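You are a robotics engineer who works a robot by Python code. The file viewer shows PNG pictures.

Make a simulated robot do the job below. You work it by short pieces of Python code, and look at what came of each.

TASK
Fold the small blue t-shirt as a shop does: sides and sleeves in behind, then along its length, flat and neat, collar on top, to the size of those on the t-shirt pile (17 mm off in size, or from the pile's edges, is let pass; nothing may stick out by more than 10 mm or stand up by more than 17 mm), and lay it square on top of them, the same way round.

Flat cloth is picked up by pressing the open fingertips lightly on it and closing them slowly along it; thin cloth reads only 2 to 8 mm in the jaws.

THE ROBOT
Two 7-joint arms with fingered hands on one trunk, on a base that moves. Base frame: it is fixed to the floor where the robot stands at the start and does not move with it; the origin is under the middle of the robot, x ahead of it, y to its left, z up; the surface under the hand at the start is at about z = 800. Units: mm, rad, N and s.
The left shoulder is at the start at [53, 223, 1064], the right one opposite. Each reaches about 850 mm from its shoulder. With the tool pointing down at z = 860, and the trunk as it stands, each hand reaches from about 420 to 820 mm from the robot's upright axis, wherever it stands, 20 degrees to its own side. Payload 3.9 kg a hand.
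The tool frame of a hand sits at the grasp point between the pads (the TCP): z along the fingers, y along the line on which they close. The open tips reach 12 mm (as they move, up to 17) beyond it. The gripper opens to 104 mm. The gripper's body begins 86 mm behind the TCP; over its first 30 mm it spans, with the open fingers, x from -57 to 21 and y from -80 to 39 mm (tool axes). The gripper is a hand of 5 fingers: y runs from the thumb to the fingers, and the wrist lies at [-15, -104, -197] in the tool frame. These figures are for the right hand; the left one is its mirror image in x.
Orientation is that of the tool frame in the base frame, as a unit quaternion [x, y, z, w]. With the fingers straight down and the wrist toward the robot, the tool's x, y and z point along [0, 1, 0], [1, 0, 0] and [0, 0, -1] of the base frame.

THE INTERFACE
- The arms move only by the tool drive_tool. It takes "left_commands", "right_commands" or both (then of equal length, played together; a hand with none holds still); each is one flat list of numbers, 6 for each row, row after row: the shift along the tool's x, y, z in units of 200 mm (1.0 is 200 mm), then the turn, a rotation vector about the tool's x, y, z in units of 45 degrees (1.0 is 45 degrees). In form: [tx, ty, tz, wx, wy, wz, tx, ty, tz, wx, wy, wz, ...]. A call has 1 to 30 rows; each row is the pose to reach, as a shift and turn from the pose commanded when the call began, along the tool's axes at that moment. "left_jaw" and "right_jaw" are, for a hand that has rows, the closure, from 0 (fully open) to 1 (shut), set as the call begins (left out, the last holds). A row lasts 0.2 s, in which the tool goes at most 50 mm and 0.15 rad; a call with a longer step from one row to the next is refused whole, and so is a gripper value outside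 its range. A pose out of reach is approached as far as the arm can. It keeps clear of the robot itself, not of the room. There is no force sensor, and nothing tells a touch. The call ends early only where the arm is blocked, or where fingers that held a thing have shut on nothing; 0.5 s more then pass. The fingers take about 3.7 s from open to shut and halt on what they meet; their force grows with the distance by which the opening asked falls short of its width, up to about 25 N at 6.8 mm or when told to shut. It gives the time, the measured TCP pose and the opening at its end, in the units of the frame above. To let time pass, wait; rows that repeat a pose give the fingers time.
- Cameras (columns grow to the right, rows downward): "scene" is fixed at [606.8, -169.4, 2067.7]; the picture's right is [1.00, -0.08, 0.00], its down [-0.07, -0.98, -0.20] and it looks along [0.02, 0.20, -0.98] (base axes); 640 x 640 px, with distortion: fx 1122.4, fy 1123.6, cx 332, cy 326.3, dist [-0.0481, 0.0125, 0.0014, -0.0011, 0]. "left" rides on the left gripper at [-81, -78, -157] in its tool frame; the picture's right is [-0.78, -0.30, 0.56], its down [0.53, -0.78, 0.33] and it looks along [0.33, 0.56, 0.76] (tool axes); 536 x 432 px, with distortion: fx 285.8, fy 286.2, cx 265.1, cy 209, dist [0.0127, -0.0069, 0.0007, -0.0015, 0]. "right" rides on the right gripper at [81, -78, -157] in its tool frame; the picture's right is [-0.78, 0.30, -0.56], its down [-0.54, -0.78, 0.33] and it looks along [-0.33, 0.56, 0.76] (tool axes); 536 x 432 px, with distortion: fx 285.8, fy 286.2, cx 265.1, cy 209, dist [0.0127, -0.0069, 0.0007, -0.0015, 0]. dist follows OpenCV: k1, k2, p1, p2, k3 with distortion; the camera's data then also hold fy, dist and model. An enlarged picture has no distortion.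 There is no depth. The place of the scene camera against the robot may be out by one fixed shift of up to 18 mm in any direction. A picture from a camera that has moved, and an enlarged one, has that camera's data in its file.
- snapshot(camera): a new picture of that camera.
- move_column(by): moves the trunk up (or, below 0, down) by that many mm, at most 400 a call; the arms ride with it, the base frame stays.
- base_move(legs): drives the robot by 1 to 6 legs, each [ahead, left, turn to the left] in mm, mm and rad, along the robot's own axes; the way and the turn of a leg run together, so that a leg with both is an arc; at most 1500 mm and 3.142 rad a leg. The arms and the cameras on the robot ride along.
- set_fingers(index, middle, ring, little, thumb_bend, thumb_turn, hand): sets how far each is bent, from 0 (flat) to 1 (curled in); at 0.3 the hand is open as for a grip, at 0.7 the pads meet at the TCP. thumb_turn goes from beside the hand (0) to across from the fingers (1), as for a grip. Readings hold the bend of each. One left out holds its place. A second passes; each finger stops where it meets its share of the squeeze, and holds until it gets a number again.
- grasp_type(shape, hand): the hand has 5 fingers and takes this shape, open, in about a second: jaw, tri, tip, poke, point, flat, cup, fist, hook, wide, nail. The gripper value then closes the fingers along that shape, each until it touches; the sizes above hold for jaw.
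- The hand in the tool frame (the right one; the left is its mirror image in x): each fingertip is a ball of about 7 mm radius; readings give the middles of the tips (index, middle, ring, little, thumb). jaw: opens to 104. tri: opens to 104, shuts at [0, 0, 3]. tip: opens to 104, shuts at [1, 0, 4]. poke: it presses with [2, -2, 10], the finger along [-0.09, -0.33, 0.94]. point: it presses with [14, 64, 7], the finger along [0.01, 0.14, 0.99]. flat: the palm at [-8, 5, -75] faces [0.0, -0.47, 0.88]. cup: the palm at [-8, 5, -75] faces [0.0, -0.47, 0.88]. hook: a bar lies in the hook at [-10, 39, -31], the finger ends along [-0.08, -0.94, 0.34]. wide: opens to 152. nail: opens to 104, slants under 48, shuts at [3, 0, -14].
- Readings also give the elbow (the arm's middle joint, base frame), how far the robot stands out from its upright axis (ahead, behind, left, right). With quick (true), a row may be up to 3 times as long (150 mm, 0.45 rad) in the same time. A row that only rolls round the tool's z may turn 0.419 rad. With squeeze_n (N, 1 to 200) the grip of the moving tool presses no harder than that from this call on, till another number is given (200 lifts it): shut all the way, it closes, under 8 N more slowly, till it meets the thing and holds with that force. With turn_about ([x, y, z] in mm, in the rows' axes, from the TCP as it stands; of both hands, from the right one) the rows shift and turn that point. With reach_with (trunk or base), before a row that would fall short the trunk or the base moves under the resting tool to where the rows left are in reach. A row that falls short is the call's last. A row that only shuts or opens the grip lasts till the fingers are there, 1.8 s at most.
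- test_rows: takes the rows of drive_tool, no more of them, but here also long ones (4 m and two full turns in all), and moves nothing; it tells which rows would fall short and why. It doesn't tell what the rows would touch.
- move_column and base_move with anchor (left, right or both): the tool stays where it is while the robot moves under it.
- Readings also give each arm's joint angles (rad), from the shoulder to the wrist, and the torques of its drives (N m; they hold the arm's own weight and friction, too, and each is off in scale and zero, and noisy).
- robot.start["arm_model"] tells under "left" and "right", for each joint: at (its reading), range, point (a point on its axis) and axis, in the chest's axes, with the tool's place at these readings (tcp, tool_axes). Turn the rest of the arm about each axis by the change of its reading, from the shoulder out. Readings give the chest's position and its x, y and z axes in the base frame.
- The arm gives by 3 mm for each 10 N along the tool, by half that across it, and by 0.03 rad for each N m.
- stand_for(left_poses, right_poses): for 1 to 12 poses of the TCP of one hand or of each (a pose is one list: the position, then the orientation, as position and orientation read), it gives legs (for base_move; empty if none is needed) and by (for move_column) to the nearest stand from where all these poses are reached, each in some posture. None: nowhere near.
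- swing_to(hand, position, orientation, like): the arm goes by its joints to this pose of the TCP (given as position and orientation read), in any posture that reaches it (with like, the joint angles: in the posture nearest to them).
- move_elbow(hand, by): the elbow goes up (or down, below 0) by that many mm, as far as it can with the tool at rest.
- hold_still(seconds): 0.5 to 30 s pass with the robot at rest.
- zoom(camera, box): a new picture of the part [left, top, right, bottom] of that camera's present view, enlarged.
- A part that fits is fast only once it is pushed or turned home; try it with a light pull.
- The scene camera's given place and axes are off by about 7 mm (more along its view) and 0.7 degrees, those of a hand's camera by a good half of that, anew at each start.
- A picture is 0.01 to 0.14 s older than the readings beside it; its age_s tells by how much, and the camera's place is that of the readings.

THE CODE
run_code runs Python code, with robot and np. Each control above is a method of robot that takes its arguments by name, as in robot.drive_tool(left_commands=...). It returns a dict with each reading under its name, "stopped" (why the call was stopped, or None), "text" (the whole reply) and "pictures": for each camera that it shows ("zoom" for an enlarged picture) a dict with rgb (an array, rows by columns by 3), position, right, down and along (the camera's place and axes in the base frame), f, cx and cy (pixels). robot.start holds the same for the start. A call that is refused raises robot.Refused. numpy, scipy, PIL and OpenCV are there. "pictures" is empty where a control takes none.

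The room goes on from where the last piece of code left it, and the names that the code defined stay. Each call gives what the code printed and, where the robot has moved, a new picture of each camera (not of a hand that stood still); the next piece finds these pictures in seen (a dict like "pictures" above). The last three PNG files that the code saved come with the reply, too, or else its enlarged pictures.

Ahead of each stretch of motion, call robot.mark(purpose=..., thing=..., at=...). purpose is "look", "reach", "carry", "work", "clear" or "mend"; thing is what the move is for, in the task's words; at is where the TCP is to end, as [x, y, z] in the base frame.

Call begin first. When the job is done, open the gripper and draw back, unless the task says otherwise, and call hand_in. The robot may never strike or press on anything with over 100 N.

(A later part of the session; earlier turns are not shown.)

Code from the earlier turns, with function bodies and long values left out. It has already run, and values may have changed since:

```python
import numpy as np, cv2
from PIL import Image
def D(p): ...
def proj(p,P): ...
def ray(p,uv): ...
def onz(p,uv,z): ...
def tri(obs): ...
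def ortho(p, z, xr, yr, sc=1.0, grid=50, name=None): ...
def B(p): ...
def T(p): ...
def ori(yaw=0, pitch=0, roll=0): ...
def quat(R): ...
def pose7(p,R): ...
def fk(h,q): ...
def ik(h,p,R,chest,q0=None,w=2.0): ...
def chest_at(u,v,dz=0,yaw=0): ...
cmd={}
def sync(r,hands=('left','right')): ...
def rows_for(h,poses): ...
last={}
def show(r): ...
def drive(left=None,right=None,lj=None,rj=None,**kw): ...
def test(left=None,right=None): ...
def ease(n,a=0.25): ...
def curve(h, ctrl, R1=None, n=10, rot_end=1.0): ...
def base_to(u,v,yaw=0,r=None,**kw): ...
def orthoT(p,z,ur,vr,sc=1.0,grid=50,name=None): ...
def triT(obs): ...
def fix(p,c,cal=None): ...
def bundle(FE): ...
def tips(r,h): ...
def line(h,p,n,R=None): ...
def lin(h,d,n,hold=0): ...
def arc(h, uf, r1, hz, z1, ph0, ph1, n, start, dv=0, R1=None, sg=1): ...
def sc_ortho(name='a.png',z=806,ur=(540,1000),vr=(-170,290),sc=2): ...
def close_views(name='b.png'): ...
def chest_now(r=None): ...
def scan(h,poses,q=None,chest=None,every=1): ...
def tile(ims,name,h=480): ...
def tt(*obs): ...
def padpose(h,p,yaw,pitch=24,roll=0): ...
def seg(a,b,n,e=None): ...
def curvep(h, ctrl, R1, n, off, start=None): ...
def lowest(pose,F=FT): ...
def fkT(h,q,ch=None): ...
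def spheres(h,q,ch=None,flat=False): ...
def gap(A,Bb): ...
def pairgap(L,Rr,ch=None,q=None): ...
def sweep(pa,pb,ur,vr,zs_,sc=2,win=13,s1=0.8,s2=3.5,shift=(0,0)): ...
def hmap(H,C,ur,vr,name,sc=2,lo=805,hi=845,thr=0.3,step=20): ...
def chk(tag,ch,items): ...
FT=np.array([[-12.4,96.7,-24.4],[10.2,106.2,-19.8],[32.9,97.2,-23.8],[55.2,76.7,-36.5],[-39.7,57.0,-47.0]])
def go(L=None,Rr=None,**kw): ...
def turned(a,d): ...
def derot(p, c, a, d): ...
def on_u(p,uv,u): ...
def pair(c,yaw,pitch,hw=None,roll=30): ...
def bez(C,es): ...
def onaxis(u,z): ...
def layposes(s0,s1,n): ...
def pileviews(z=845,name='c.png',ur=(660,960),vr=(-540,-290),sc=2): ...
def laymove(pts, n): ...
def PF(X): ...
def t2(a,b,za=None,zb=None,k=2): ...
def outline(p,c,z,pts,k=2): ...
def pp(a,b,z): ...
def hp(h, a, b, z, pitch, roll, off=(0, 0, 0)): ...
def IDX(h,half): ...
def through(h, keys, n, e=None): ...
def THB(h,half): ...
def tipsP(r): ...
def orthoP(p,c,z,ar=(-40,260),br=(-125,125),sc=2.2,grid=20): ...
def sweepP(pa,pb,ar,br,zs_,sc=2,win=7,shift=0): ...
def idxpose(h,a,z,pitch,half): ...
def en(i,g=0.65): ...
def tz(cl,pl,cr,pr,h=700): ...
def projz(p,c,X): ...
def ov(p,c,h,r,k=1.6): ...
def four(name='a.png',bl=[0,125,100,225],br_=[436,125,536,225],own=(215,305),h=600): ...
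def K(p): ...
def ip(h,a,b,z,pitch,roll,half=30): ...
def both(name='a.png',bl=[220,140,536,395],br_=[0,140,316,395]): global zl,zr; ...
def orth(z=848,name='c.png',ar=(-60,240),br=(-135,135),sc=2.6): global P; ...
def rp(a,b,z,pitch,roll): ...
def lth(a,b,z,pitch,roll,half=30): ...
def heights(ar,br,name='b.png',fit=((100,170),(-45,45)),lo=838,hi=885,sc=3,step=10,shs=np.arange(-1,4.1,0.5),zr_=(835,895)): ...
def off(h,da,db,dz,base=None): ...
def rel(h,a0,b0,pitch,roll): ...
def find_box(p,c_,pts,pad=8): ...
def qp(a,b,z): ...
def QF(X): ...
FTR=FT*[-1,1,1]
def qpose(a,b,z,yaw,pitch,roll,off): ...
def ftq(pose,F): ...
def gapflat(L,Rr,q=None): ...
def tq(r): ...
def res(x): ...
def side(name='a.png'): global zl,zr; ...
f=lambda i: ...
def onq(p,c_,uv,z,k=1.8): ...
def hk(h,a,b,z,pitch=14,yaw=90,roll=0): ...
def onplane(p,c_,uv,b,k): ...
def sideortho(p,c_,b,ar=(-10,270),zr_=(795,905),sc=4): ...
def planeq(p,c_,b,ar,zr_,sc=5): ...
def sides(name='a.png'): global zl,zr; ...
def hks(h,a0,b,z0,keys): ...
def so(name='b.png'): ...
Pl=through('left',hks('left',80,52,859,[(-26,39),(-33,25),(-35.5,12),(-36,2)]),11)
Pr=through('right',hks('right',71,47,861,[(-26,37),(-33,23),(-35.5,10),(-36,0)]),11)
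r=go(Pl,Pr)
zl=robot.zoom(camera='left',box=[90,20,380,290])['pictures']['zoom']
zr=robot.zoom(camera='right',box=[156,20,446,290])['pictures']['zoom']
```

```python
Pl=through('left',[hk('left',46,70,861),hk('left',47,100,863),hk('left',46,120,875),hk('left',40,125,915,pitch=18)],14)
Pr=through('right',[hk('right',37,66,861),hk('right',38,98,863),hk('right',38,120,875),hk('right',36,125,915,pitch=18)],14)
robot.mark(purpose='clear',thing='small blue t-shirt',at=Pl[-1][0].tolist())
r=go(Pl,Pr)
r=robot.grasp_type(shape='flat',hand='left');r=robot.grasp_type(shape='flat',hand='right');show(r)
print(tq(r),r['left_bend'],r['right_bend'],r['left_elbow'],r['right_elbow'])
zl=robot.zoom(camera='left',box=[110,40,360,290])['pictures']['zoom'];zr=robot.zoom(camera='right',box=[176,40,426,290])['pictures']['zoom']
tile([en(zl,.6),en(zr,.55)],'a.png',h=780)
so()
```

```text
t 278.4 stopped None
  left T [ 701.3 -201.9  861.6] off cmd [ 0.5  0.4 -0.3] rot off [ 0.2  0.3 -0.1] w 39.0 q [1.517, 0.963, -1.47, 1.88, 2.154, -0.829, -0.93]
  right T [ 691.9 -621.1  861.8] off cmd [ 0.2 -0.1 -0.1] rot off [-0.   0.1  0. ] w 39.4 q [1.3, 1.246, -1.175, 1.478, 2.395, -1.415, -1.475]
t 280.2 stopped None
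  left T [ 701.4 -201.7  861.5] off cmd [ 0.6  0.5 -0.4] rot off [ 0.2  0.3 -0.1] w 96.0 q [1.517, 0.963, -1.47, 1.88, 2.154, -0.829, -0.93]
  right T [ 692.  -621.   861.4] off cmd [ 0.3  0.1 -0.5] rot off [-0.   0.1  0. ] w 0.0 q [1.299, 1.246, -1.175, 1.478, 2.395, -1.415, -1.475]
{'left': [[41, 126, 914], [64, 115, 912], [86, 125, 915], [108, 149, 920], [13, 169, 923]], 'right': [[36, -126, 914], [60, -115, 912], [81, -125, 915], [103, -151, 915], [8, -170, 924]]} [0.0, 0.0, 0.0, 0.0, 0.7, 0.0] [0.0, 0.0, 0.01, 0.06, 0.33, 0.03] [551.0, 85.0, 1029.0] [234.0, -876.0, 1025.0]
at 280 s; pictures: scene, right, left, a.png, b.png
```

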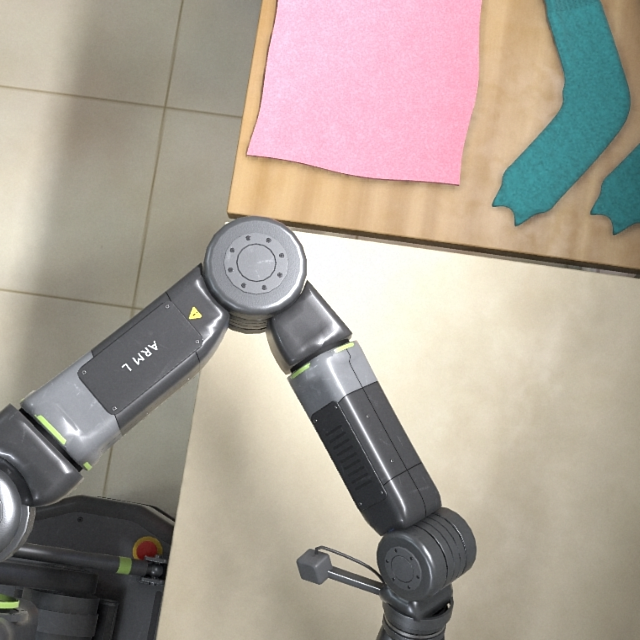

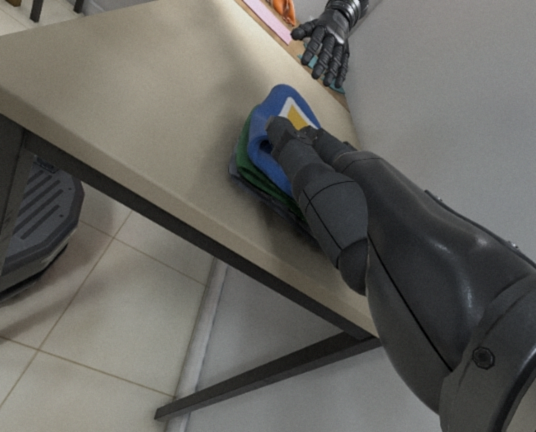

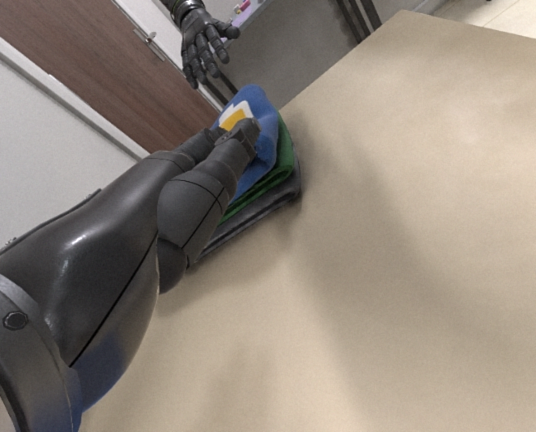

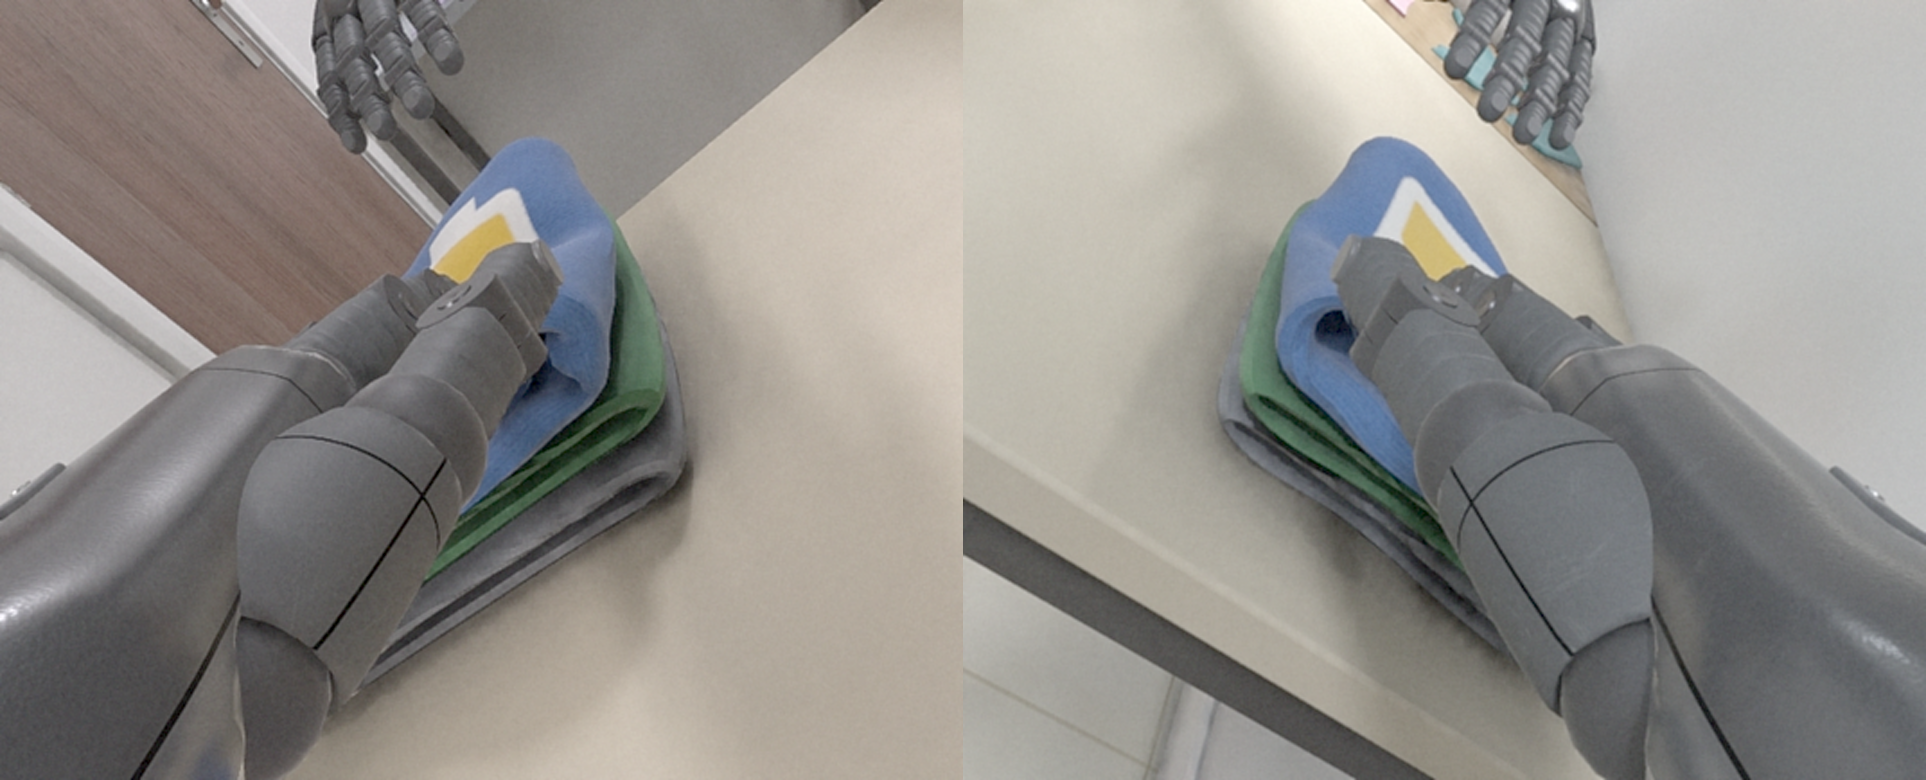

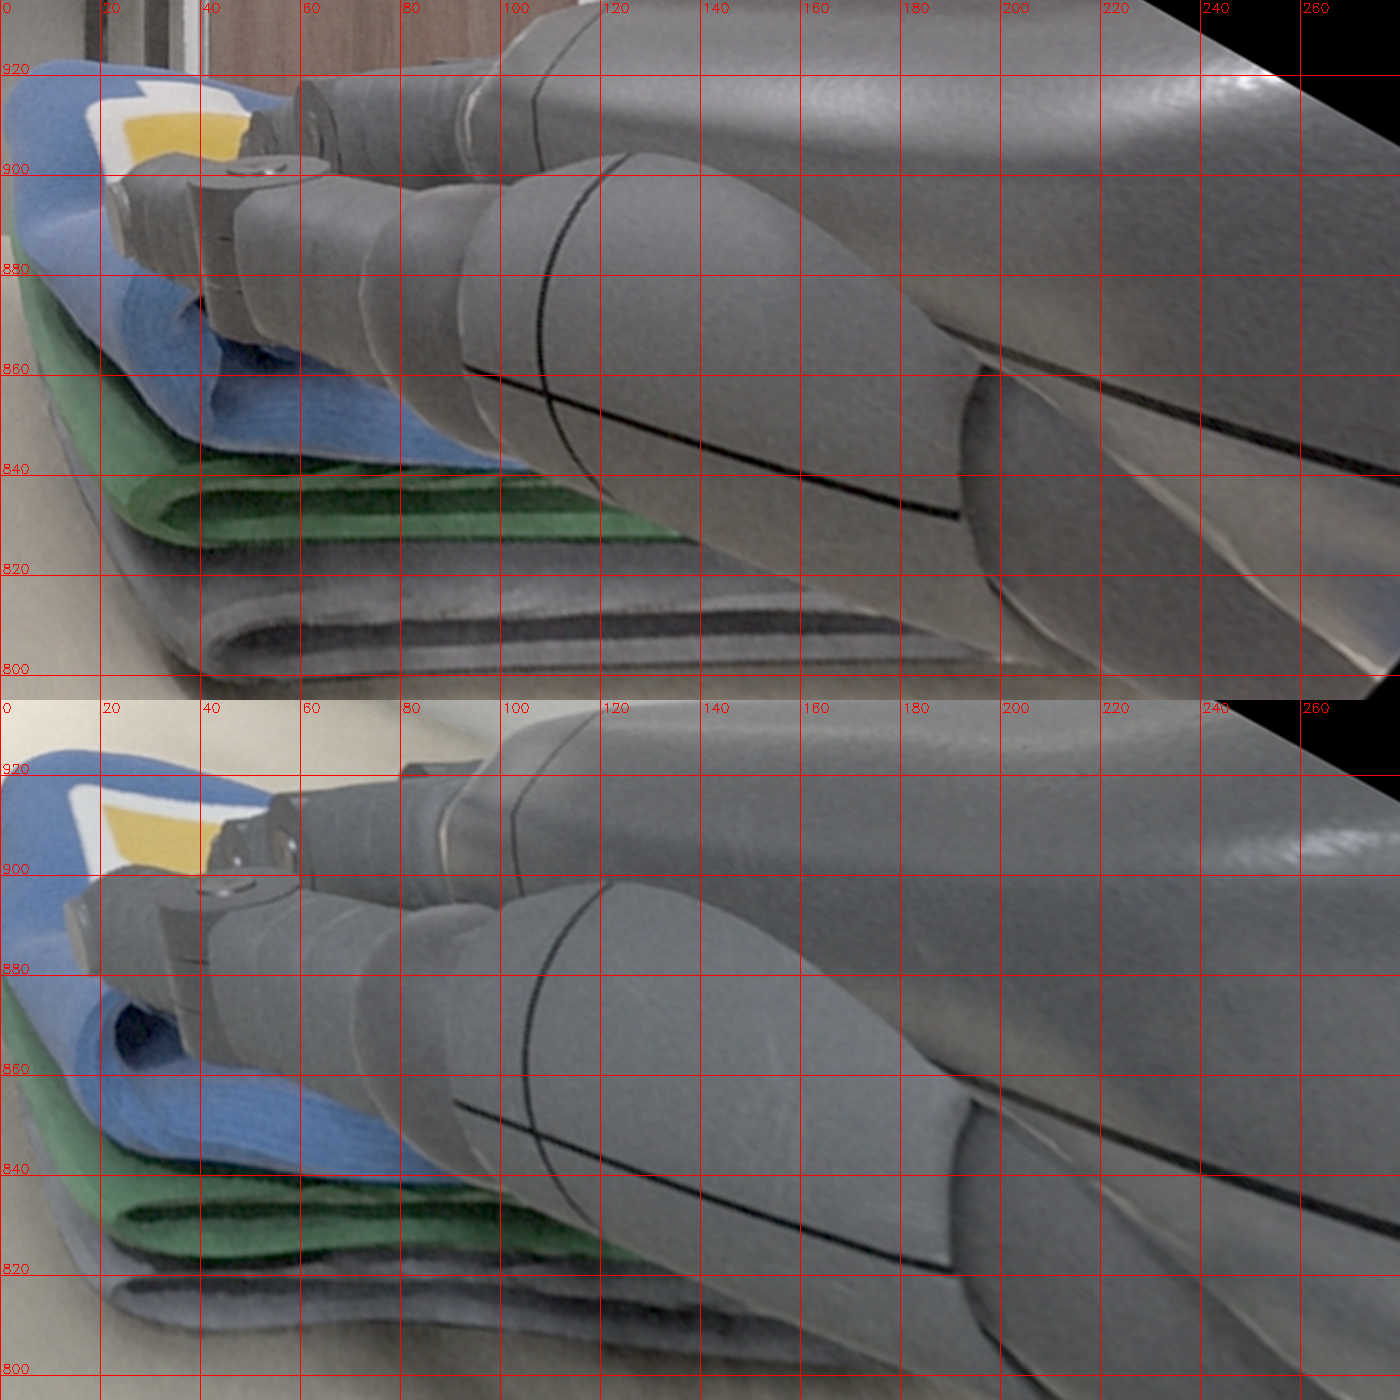

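```python
Pl=through('left',[hk('left',30,45,908,pitch=23),hk('left',28,23,892,pitch=24),hk('left',28,23,862,pitch=24)],16)
Pr=through('right',[hk('right',24,45,908,pitch=23),hk('right',22,23,892,pitch=24),hk('right',22,23,862,pitch=24)],16)
for i in range(0,16,2): print(ftq(Pl[i],FT)[:2],ftq(Pr[i],FTR)[:2])
scan('left',Pl,every=16);scan('right',Pr,every=16)
t0={h:np.array(last['r'][h+'_joint torques']) for h in cmd}
robot.mark(purpose='work',thing='small blue t-shirt',at=Pl[-1][0].tolist())
r=go(Pl,Pr)
print(tq(r),r['left_elbow'],r['right_elbow']);print({h:np.round(np.array(r[h+'_joint torques'])-t0[h],1).tolist() for h in cmd})
zl=robot.zoom(camera='left',box=[110,40,380,310])['pictures']['zoom'];zr=robot.zoom(camera='right',box=[156,40,426,310])['pictures']['zoom']
tile([en(zl,.6),en(zr,.55)],'a.png',h=780)
```

```text
[[40, 122, 915], [62, 111, 914]] [[35, -122, 915], [58, -111, 914]]
[[38, 107, 916], [60, 97, 915]] [[33, -107, 916], [56, -97, 915]]
[[35, 86, 915], [57, 76, 914]] [[30, -86, 915], [52, -76, 914]]
[[32, 67, 913], [55, 56, 912]] [[27, -67, 913], [49, -56, 912]]
[[30, 48, 909], [53, 38, 908]] [[24, -48, 909], [47, -38, 908]]
[[28, 28, 899], [51, 17, 899]] [[22, -28, 899], [45, -17, 899]]
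[[28, 23, 882], [51, 12, 881]] [[22, -23, 882], [45, -12, 882]]
[[28, 23, 866], [51, 12, 865]] [[22, -23, 866], [45, -12, 865]]
   left [ 688. -310.  800.] err 0.0 margin 0.69 [ 1.38  0.71 -1.55  1.82  2.03 -0.55 -0.89] elbow [568. 132. 982.] wrist [ 704. -183.  911.]
   right [ 679. -513.  800.] err 0.0 margin 0.45 [ 1.14  1.16 -1.22  1.67  2.42 -1.09 -1.49] elbow [ 416. -801.  992.] wrist [ 692. -641.  911.]
t 283.9 stopped None
  left T [ 687.9 -309.6  800.6] off cmd [0.4 0.5 0.2] rot off [0.1 0.2 0. ] w 96.0 q [1.384, 0.719, -1.548, 1.834, 2.018, -0.546, -0.88]
  right T [ 679.4 -513.1  800.3] off cmd [ 0.4 -0.3 -0.1] rot off [0.1 0.2 0. ] w 0.0 q [1.112, 1.159, -1.185, 1.676, 2.395, -1.094, -1.471]
{'left': [[28, 25, 862], [51, 13, 861], [74, 23, 862], [95, 47, 865], [1, 68, 866]], 'right': [[22, -24, 863], [46, -13, 861], [68, -23, 862], [90, -47, 865], [-4, -69, 867]]} [582.0, 19.0, 983.0] [248.0, -867.0, 989.0]
{'left': [1.3, 0.6, -0.4, 1.0, -0.3, -0.1, -0.1], 'right': [-0.1, 0.9, -0.1, 1.0, -0.2, -0.1, 0.1]}
at 284 s; pictures: scene, right, left, a.png
```

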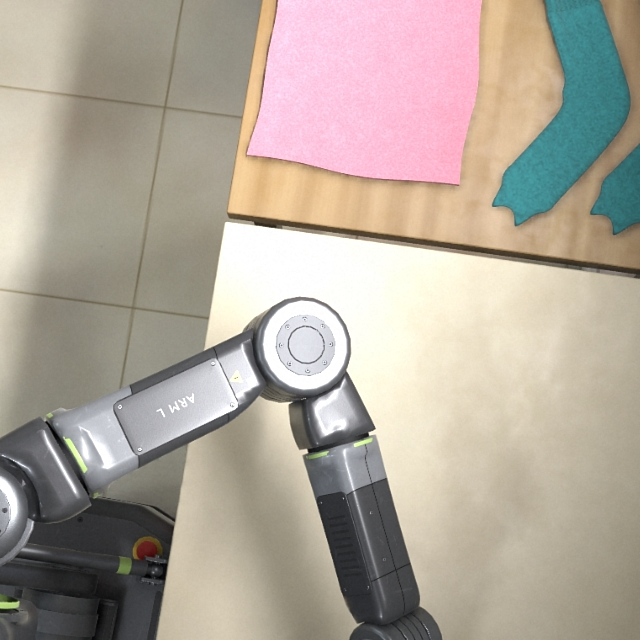

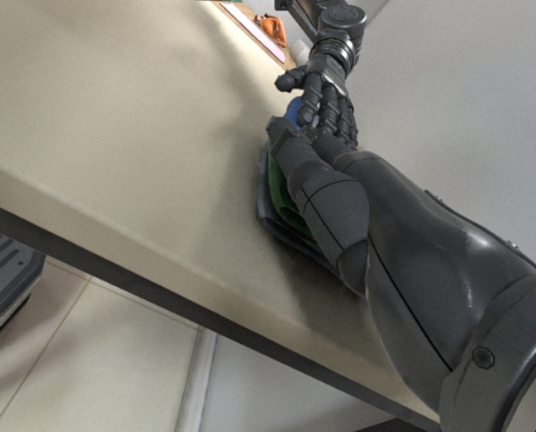

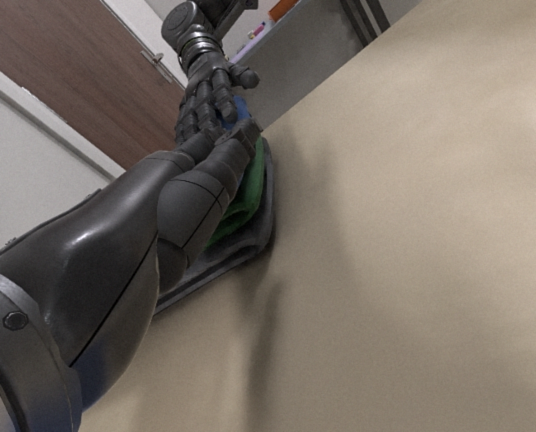

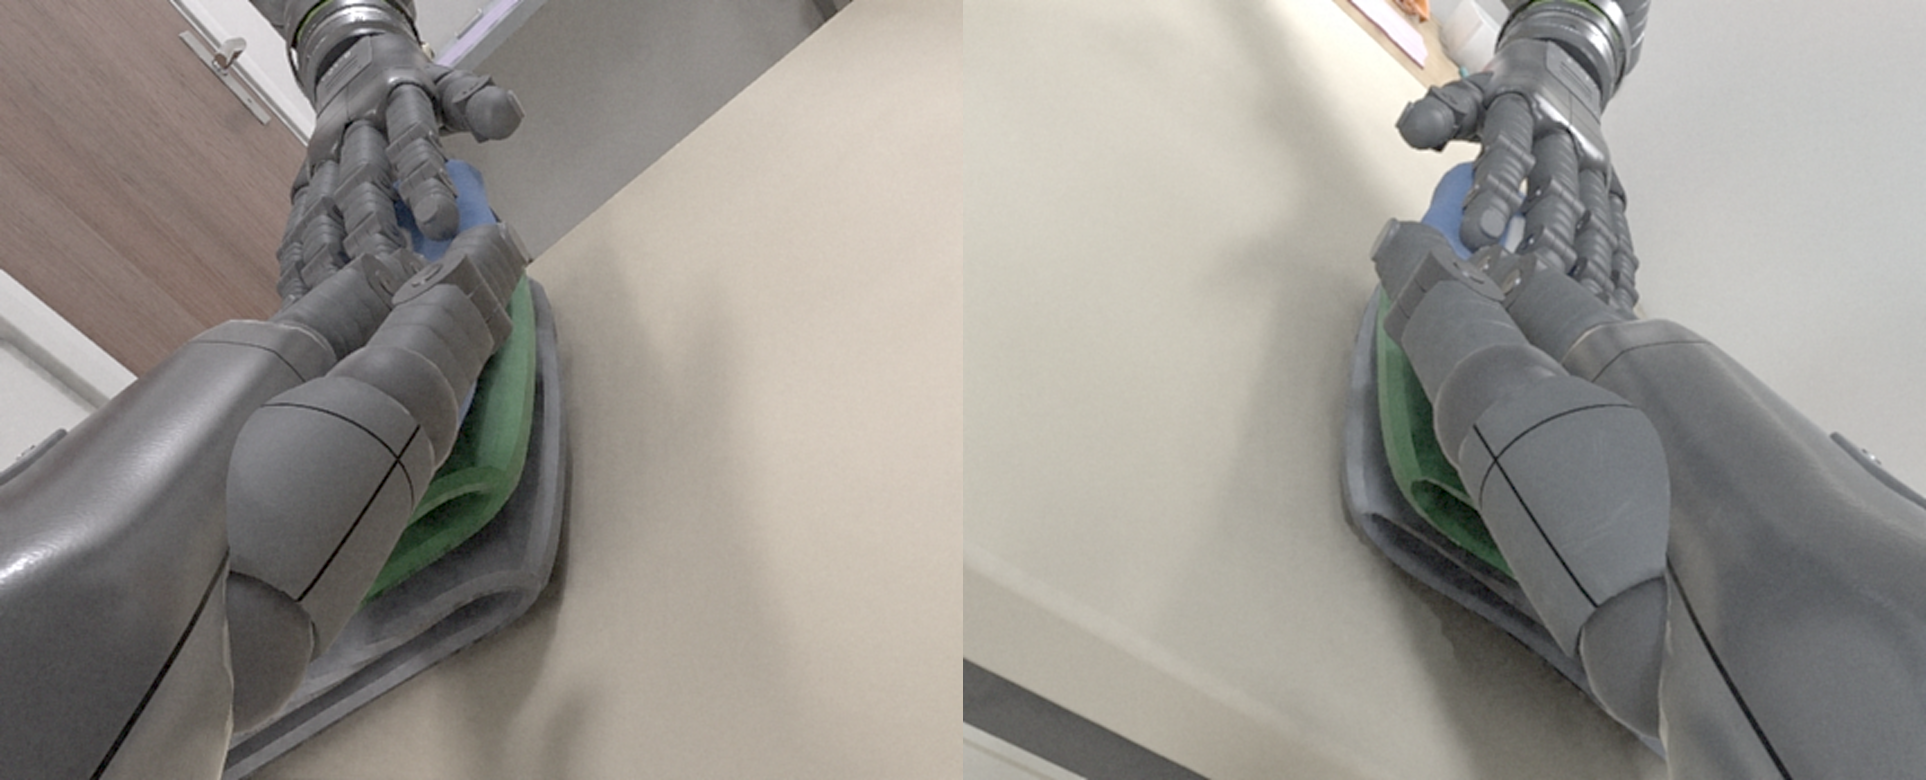

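```python
Pl=seg(cmd['left'],hk('left',28,23,857,pitch=28),5);Pr=seg(cmd['right'],hk('right',22,23,857,pitch=28),5)
t0={h:np.array(last['r'][h+'_joint torques']) for h in cmd}
r=go(Pl,Pr)
print(tq(r),r['left_elbow'],r['right_elbow']);print({h:np.round(np.array(r[h+'_joint torques'])-t0[h],1).tolist() for h in cmd})
print(r['left_fingertips'],r['right_fingertips'])
zl=robot.zoom(camera='left',box=[170,50,320,200])['pictures']['zoom'];zr=robot.zoom(camera='right',box=[216,50,366,200])['pictures']['zoom']
tile([en(zl,.6),en(zr,.55)],'a.png',h=780)
```

```text
t 285.3 stopped stopped in row 5 (left hand): the held thing left the tool; the commanded pose is now the measured one
  left T [ 687.8 -313.4  792. ] off cmd [0.4 1.2 1.9] rot off [0.4 0.1 0.1] w 0.0 q [1.286, 0.717, -1.484, 1.805, 2.08, -0.541, -1.004]
  right T [ 679.2 -508.8  791.8] off cmd [ 0.1 -0.4  1.7] rot off [0.5 0.2 0. ] w 0.0 q [1.087, 1.147, -1.208, 1.637, 2.478, -1.086, -1.566]
t: 285.3
left_position: [612.3, -443.2, 792.0]
left_orientation: [0.966, -0.103, -0.024, 0.237]
left_grip_width: 0.0
left_shape: flat
left_bend: [0.0, 0.0, 0.0, 0.0, 0.7, 0.0]
left_fingertips: [[-12.2, 95.5, -24.6], [11.4, 107.6, -19.7], [33.2, 97.6, -24.3], [54.9, 75.9, -36.6], [-39.8, 57.7, -46.3]]
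left_joint angles: [1.286, 0.717, -1.484, 1.805, 2.08, -0.541, -1.004]
left_joint torques: [14.37, 0.71, 4.7, 2.33, 0.51, 0.37, 0.04]
left_elbow: [574.0, 21.0, 961.0]
right_position: [565.2, -633.0, 791.8]
right_orientation: [0.102, 0.966, 0.237, 0.023]
right_grip_width: 0.0
right_shape: flat
right_bend: [0.0, 0.0, 0.0, 0.0, 0.7, 0.0]
right_fingertips: [[12.7, 96.9, -24.7], [-11.2, 105.7, -19.6], [-32.4, 97.4, -25.1], [-54.9, 76.4, -36.7], [39.3, 57.3, -47.4]]
right_joint angles: [1.087, 1.147, -1.208, 1.637, 2.478, -1.086, -1.566]
right_joint torques: [8.79, 5.85, 6.77, 1.81, 0.69, -0.02, 0.13]
right_elbow: [249.0, -865.0, 984.0]
left joints allow a turn about the tool's z of: [2.793, -0.175]
right joints allow a turn about the tool's z of: [0.873, -2.094]
trunk travel left (down, up): [-190.0, 201.0]
robot x, y, heading: [196.9, -323.1, -0.237]
stands out: [500.0, 420.0, 490.0, 580.0]
chest position: [207.6, -328.0, 1073.1]
chest axes: [[0.9623, -0.2296, -0.1456], [0.2322, 0.9727, 0.0008], [0.1414, -0.0346, 0.9893]]
stopped in row 5 (left hand): the held thing left the tool; the commanded pose is now the measured one
{'left': [[28, 25, 858], [52, 12, 859], [74, 23, 859], [95, 48, 860], [1, 68, 860]], 'right': [[22, -23, 859], [46, -13, 858], [67, -23, 859], [90, -46, 859], [-5, -69, 860]]} [574.0, 21.0, 961.0] [249.0, -865.0, 984.0]
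{'left': [-1.6, -0.9, -1.2, 0.3, -0.1, -0.2, 0.1], 'right': [-1.1, -0.2, -0.3, -0.1, -0.1, 0.0, -0.1]}
[[-12.2, 95.5, -24.6], [11.4, 107.6, -19.7], [33.2, 97.6, -24.3], [54.9, 75.9, -36.6], [-39.8, 57.7, -46.3]] [[12.7, 96.9, -24.7], [-11.2, 105.7, -19.6], [-32.4, 97.4, -25.1], [-54.9, 76.4, -36.7], [39.3, 57.3, -47.4]]
at 286 s; pictures: scene, right, left, a.png
```

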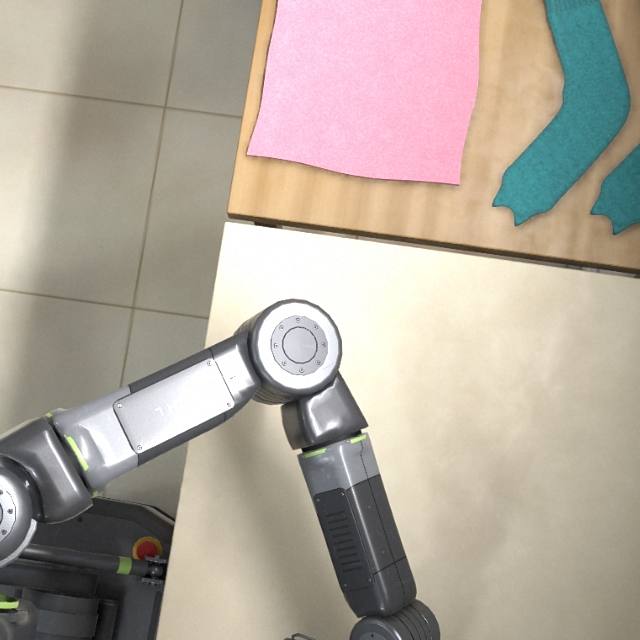

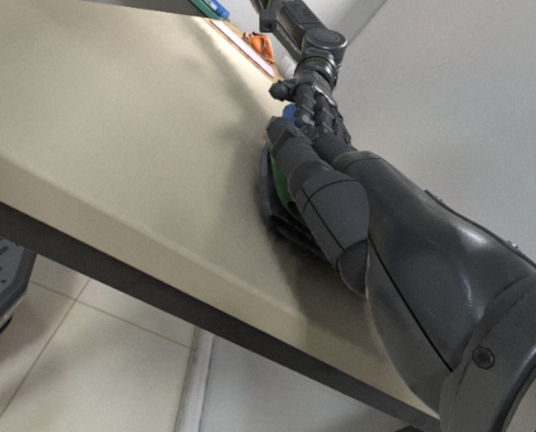

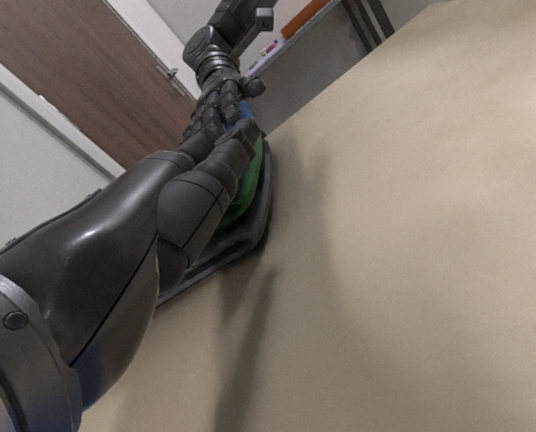

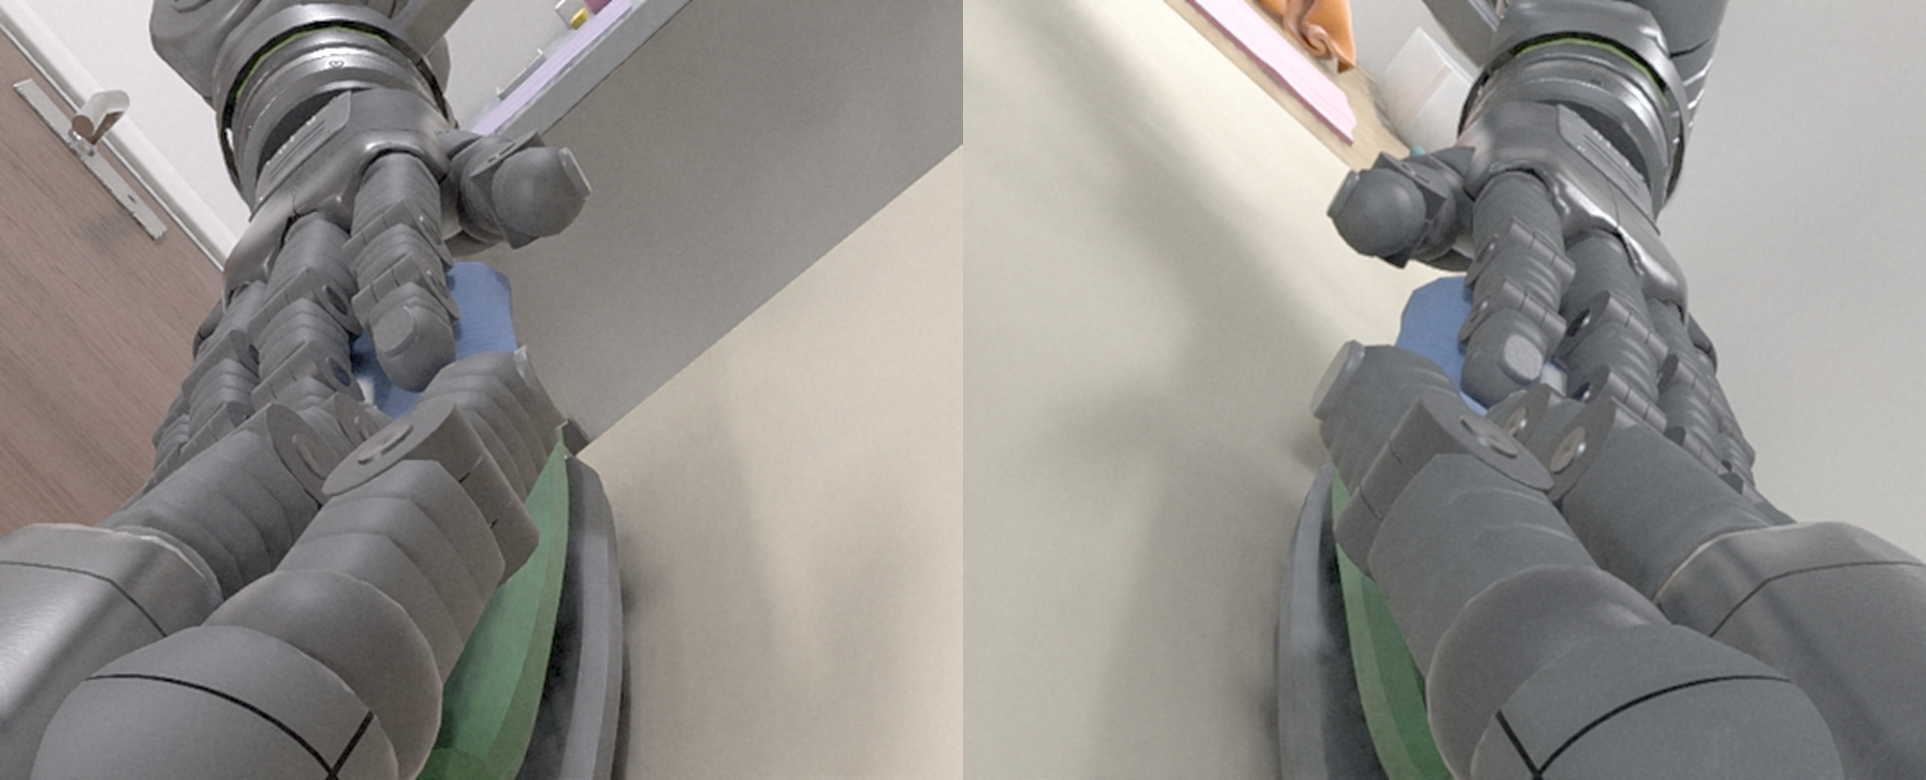

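```python
sync(r)
Pl=seg(cmd['left'],hk('left',28,24,854,pitch=30.5),5);Pr=seg(cmd['right'],hk('right',22,23,854,pitch=30.5),5)
r=go(Pl,Pr)
if r['stopped']: sync(r)
print(tq(r),r['left_elbow'],r['right_elbow']);print({h:np.round(np.array(r[h+'_joint torques'])-t0[h],1).tolist() for h in cmd})
zl=robot.zoom(camera='left',box=[170,50,320,200])['pictures']['zoom'];zr=robot.zoom(camera='right',box=[216,50,366,200])['pictures']['zoom']
tile([en(zl,.6),en(zr,.55)],'a.png',h=780)
```

```text
t 287.7 stopped None
  left T [ 687.5 -316.7  786.5] off cmd [ 0.  -0.1  2.6] rot off [-0.4  0.2 -0. ] w 96.0 q [1.203, 0.714, -1.419, 1.782, 2.135, -0.545, -1.107]
  right T [ 679.3 -505.5  785.7] off cmd [ 0.2 -0.1  1.8] rot off [-0.4 -0.2 -0.1] w 96.0 q [1.038, 1.131, -1.187, 1.604, 2.534, -1.093, -1.637]
{'left': [[28, 25, 856], [51, 14, 858], [73, 23, 859], [96, 49, 857], [0, 69, 856]], 'right': [[22, -24, 857], [45, -13, 857], [67, -23, 857], [90, -48, 862], [-5, -69, 856]]} [565.0, 22.0, 943.0] [249.0, -863.0, 976.0]
{'left': [-3.6, 0.7, -2.2, 0.2, -0.4, -0.7, 0.2], 'right': [-1.2, -0.1, -1.6, -0.7, -0.6, -0.1, -0.0]}
at 288 s; pictures: scene, right, left, a.png
```

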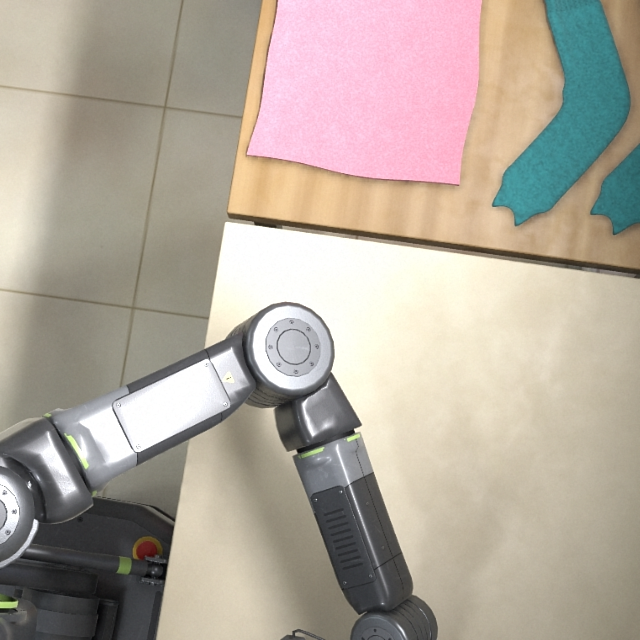

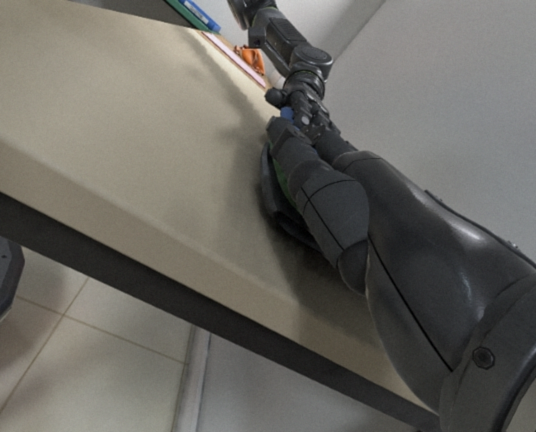

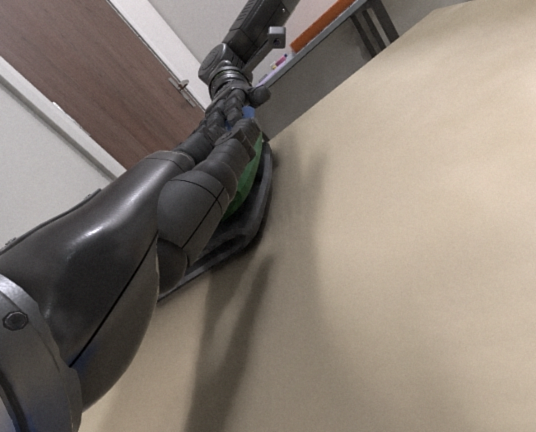

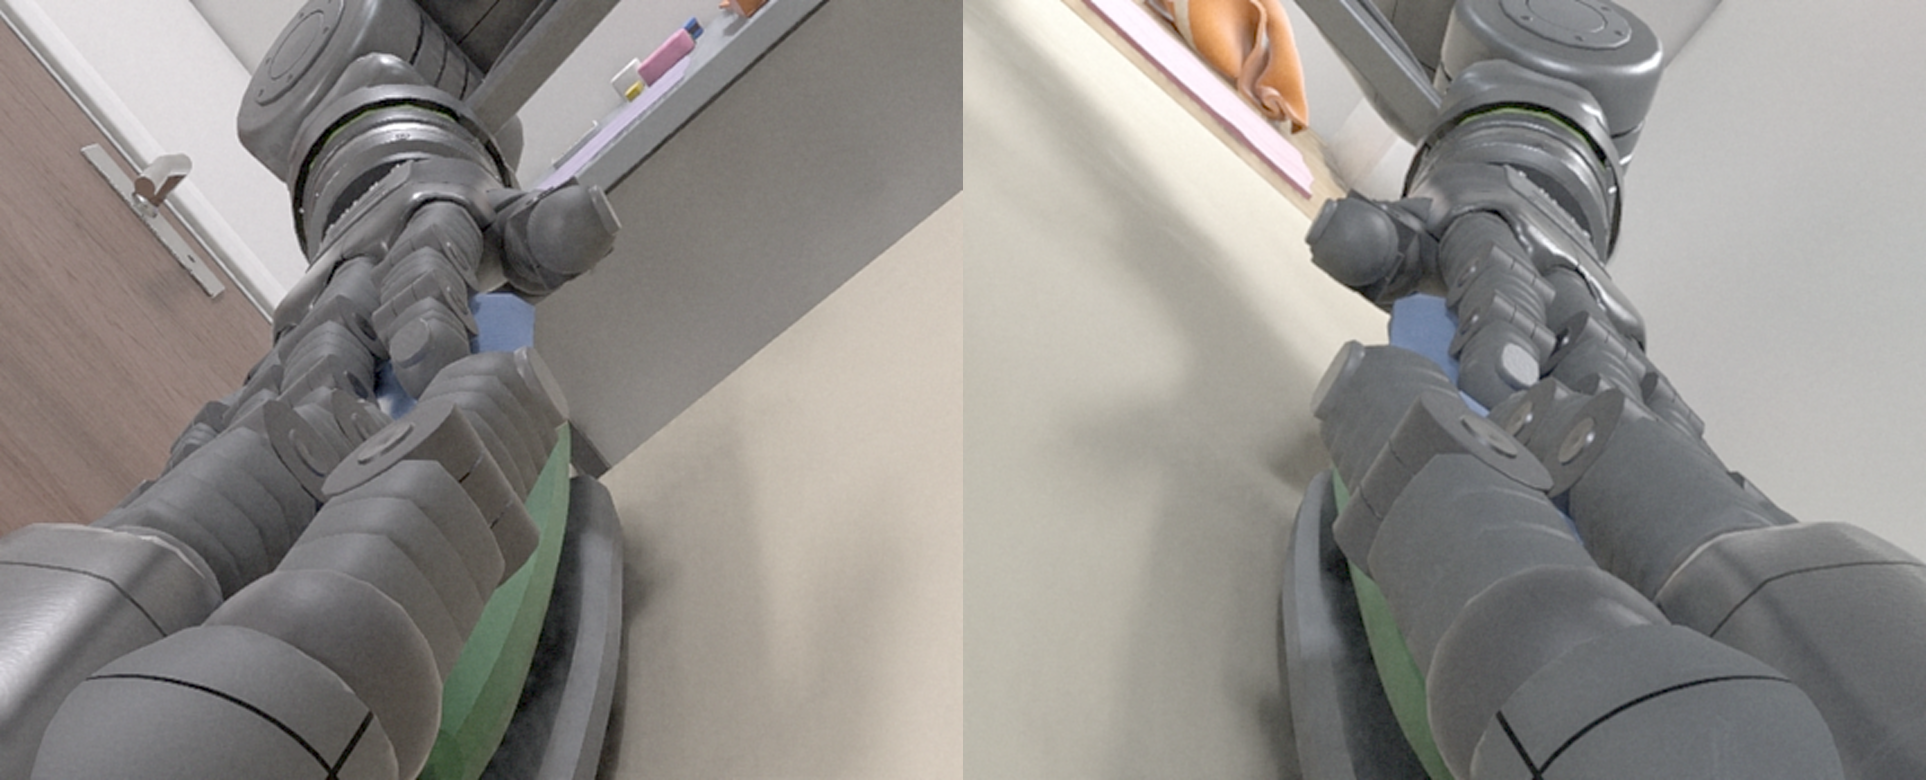

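```python
def pat(h,a0,a1,b):
    up=through(h,[hk(h,a0+2,b,878,pitch=27),hk(h,(a0+a1)/2,b,892,pitch=26),hk(h,a1-2,b,882,pitch=27),hk(h,a1,b,859,pitch=29)],13)
    return up+[up[-1]]
Pl=pat('left',28,114,24);Pr=pat('right',22,110,23)
scan('left',Pl,every=14);scan('right',Pr,every=14)
robot.mark(purpose='work',thing='small blue t-shirt',at=Pl[-1][0].tolist())
r=go(Pl,Pr)
if r['stopped']: sync(r)
print(tq(r),r['left_elbow'],r['right_elbow'])
VL=qpose(135,108,985,0,-10,-30,(0,0,0));VR=qpose(135,-108,985,0,-10,30,(0,0,0))
Pl=through('left',[hk('left',114,26,895,pitch=24),qpose(150,75,960,-50,8,-15,FT[0]),VL],22)
Pr=through('right',[hk('right',110,25,895,pitch=24),qpose(150,-75,960,50,8,15,FTR[0]),VR],22)
q=gapflat(Pl,Pr);S=spheres('left',q[0],None,True);print(np.max(S[0][:,0]+S[1]))
for i in range(0,22,3): print(ftq(Pl[i],FT)[1],ftq(Pr[i],FTR)[1])
```

```text
left [ 773. -316.  791.] err 0.0 margin 0.62 [ 1.26  0.55 -1.34  1.41  2.24 -0.77 -1.23] elbow [581.  87. 945.] wrist [ 790. -179.  890.]
   right [ 767. -508.  791.] err 0.0 margin 0.41 [ 1.19  0.88 -1.19  1.21  2.45 -1.27 -1.6 ] elbow [ 486. -751.  963.] wrist [ 780. -645.  890.]
t 291.5 stopped None
  left T [ 773.8 -315.7  792.3] off cmd [0.3 0.1 1.5] rot off [-0.4 -0.2  0.1] w 0.0 q [1.251, 0.557, -1.326, 1.419, 2.232, -0.775, -1.229]
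  right T [ 767.  -508.3  791.2] off cmd [-0.1 -0.1  0.4] rot off [-0.2  0.   0.2] w 0.0 q [1.185, 0.888, -1.182, 1.229, 2.452, -1.262, -1.592]
{'left': [[115, 26, 860], [137, 14, 860], [160, 23, 861], [182, 48, 860], [87, 69, 861]], 'right': [[110, -23, 860], [134, -12, 860], [156, -21, 859], [177, -48, 861], [81, -69, 860]]} [586.0, -27.0, 943.0] [326.0, -834.0, 963.0]
gap [-12 -12 -11  -9  -4   8  24  43  63  83 101 115 129 145 159 171 175 173
 171 169 167 166] err 0.0 margins 0.59 0.42 [ 2.11  0.55 -1.78  1.78  1.52 -0.94  1.57] [ 1.81  1.09 -1.39  1.75  1.7  -1.15  0.87] elbow z min [947. 965.]
908.4508670485104
[137, 13, 863] [133, -12, 863]
[137, 15, 889] [133, -14, 889]
[152, 31, 919] [149, -31, 919]
[162, 61, 939] [161, -61, 939]
[179, 86, 955] [180, -86, 956]
[208, 110, 969] [208, -110, 969]
[232, 124, 977] [232, -124, 977]
[242, 127, 978] [242, -127, 978]
at 292 s; pictures: scene, right, left
```

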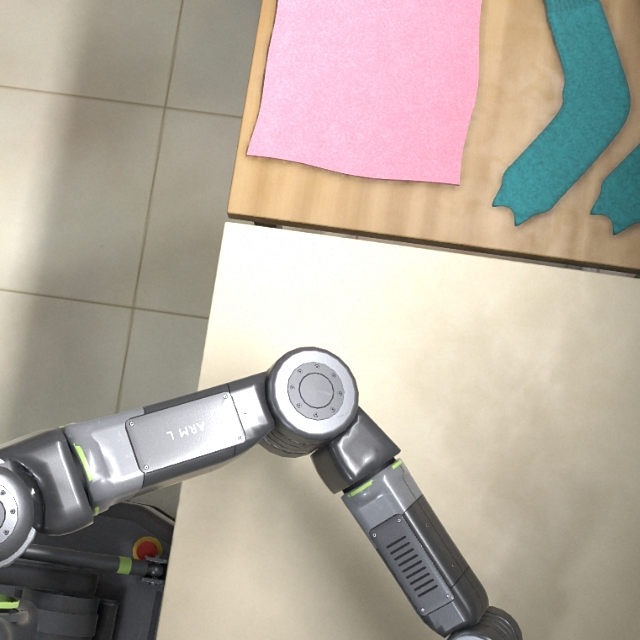

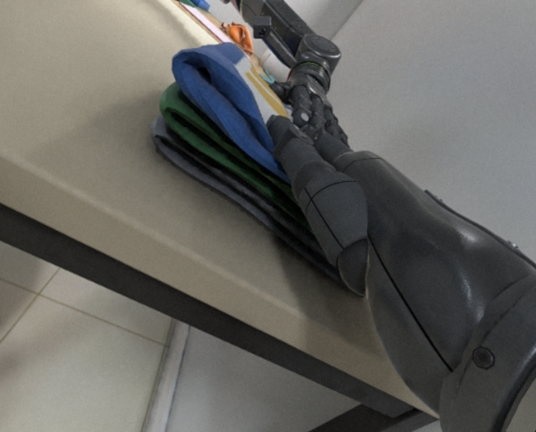

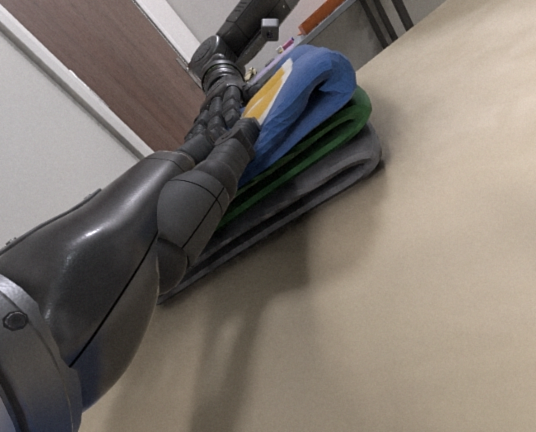

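```python
zl=robot.zoom(camera='left',box=[210,20,410,220])['pictures']['zoom'];zr=robot.zoom(camera='right',box=[126,20,326,220])['pictures']['zoom']
tile([en(zl,.6),en(zr,.55)],'a.png',h=780)
print(np.round(QF(T(zl['position']))),np.round(QF(T(zr['position']))))
Image.fromarray(np.vstack([sideortho(zl,'left',87,ar=(-10,150),zr_=(795,895),sc=7),sideortho(zr,'right',-84,ar=(-10,150),zr_=(795,895),sc=7)])).save('b.png')
```

```text
[ 46. 241. 890.] [  41. -241.  890.]
at 292 s; pictures: a.png, b.png
```

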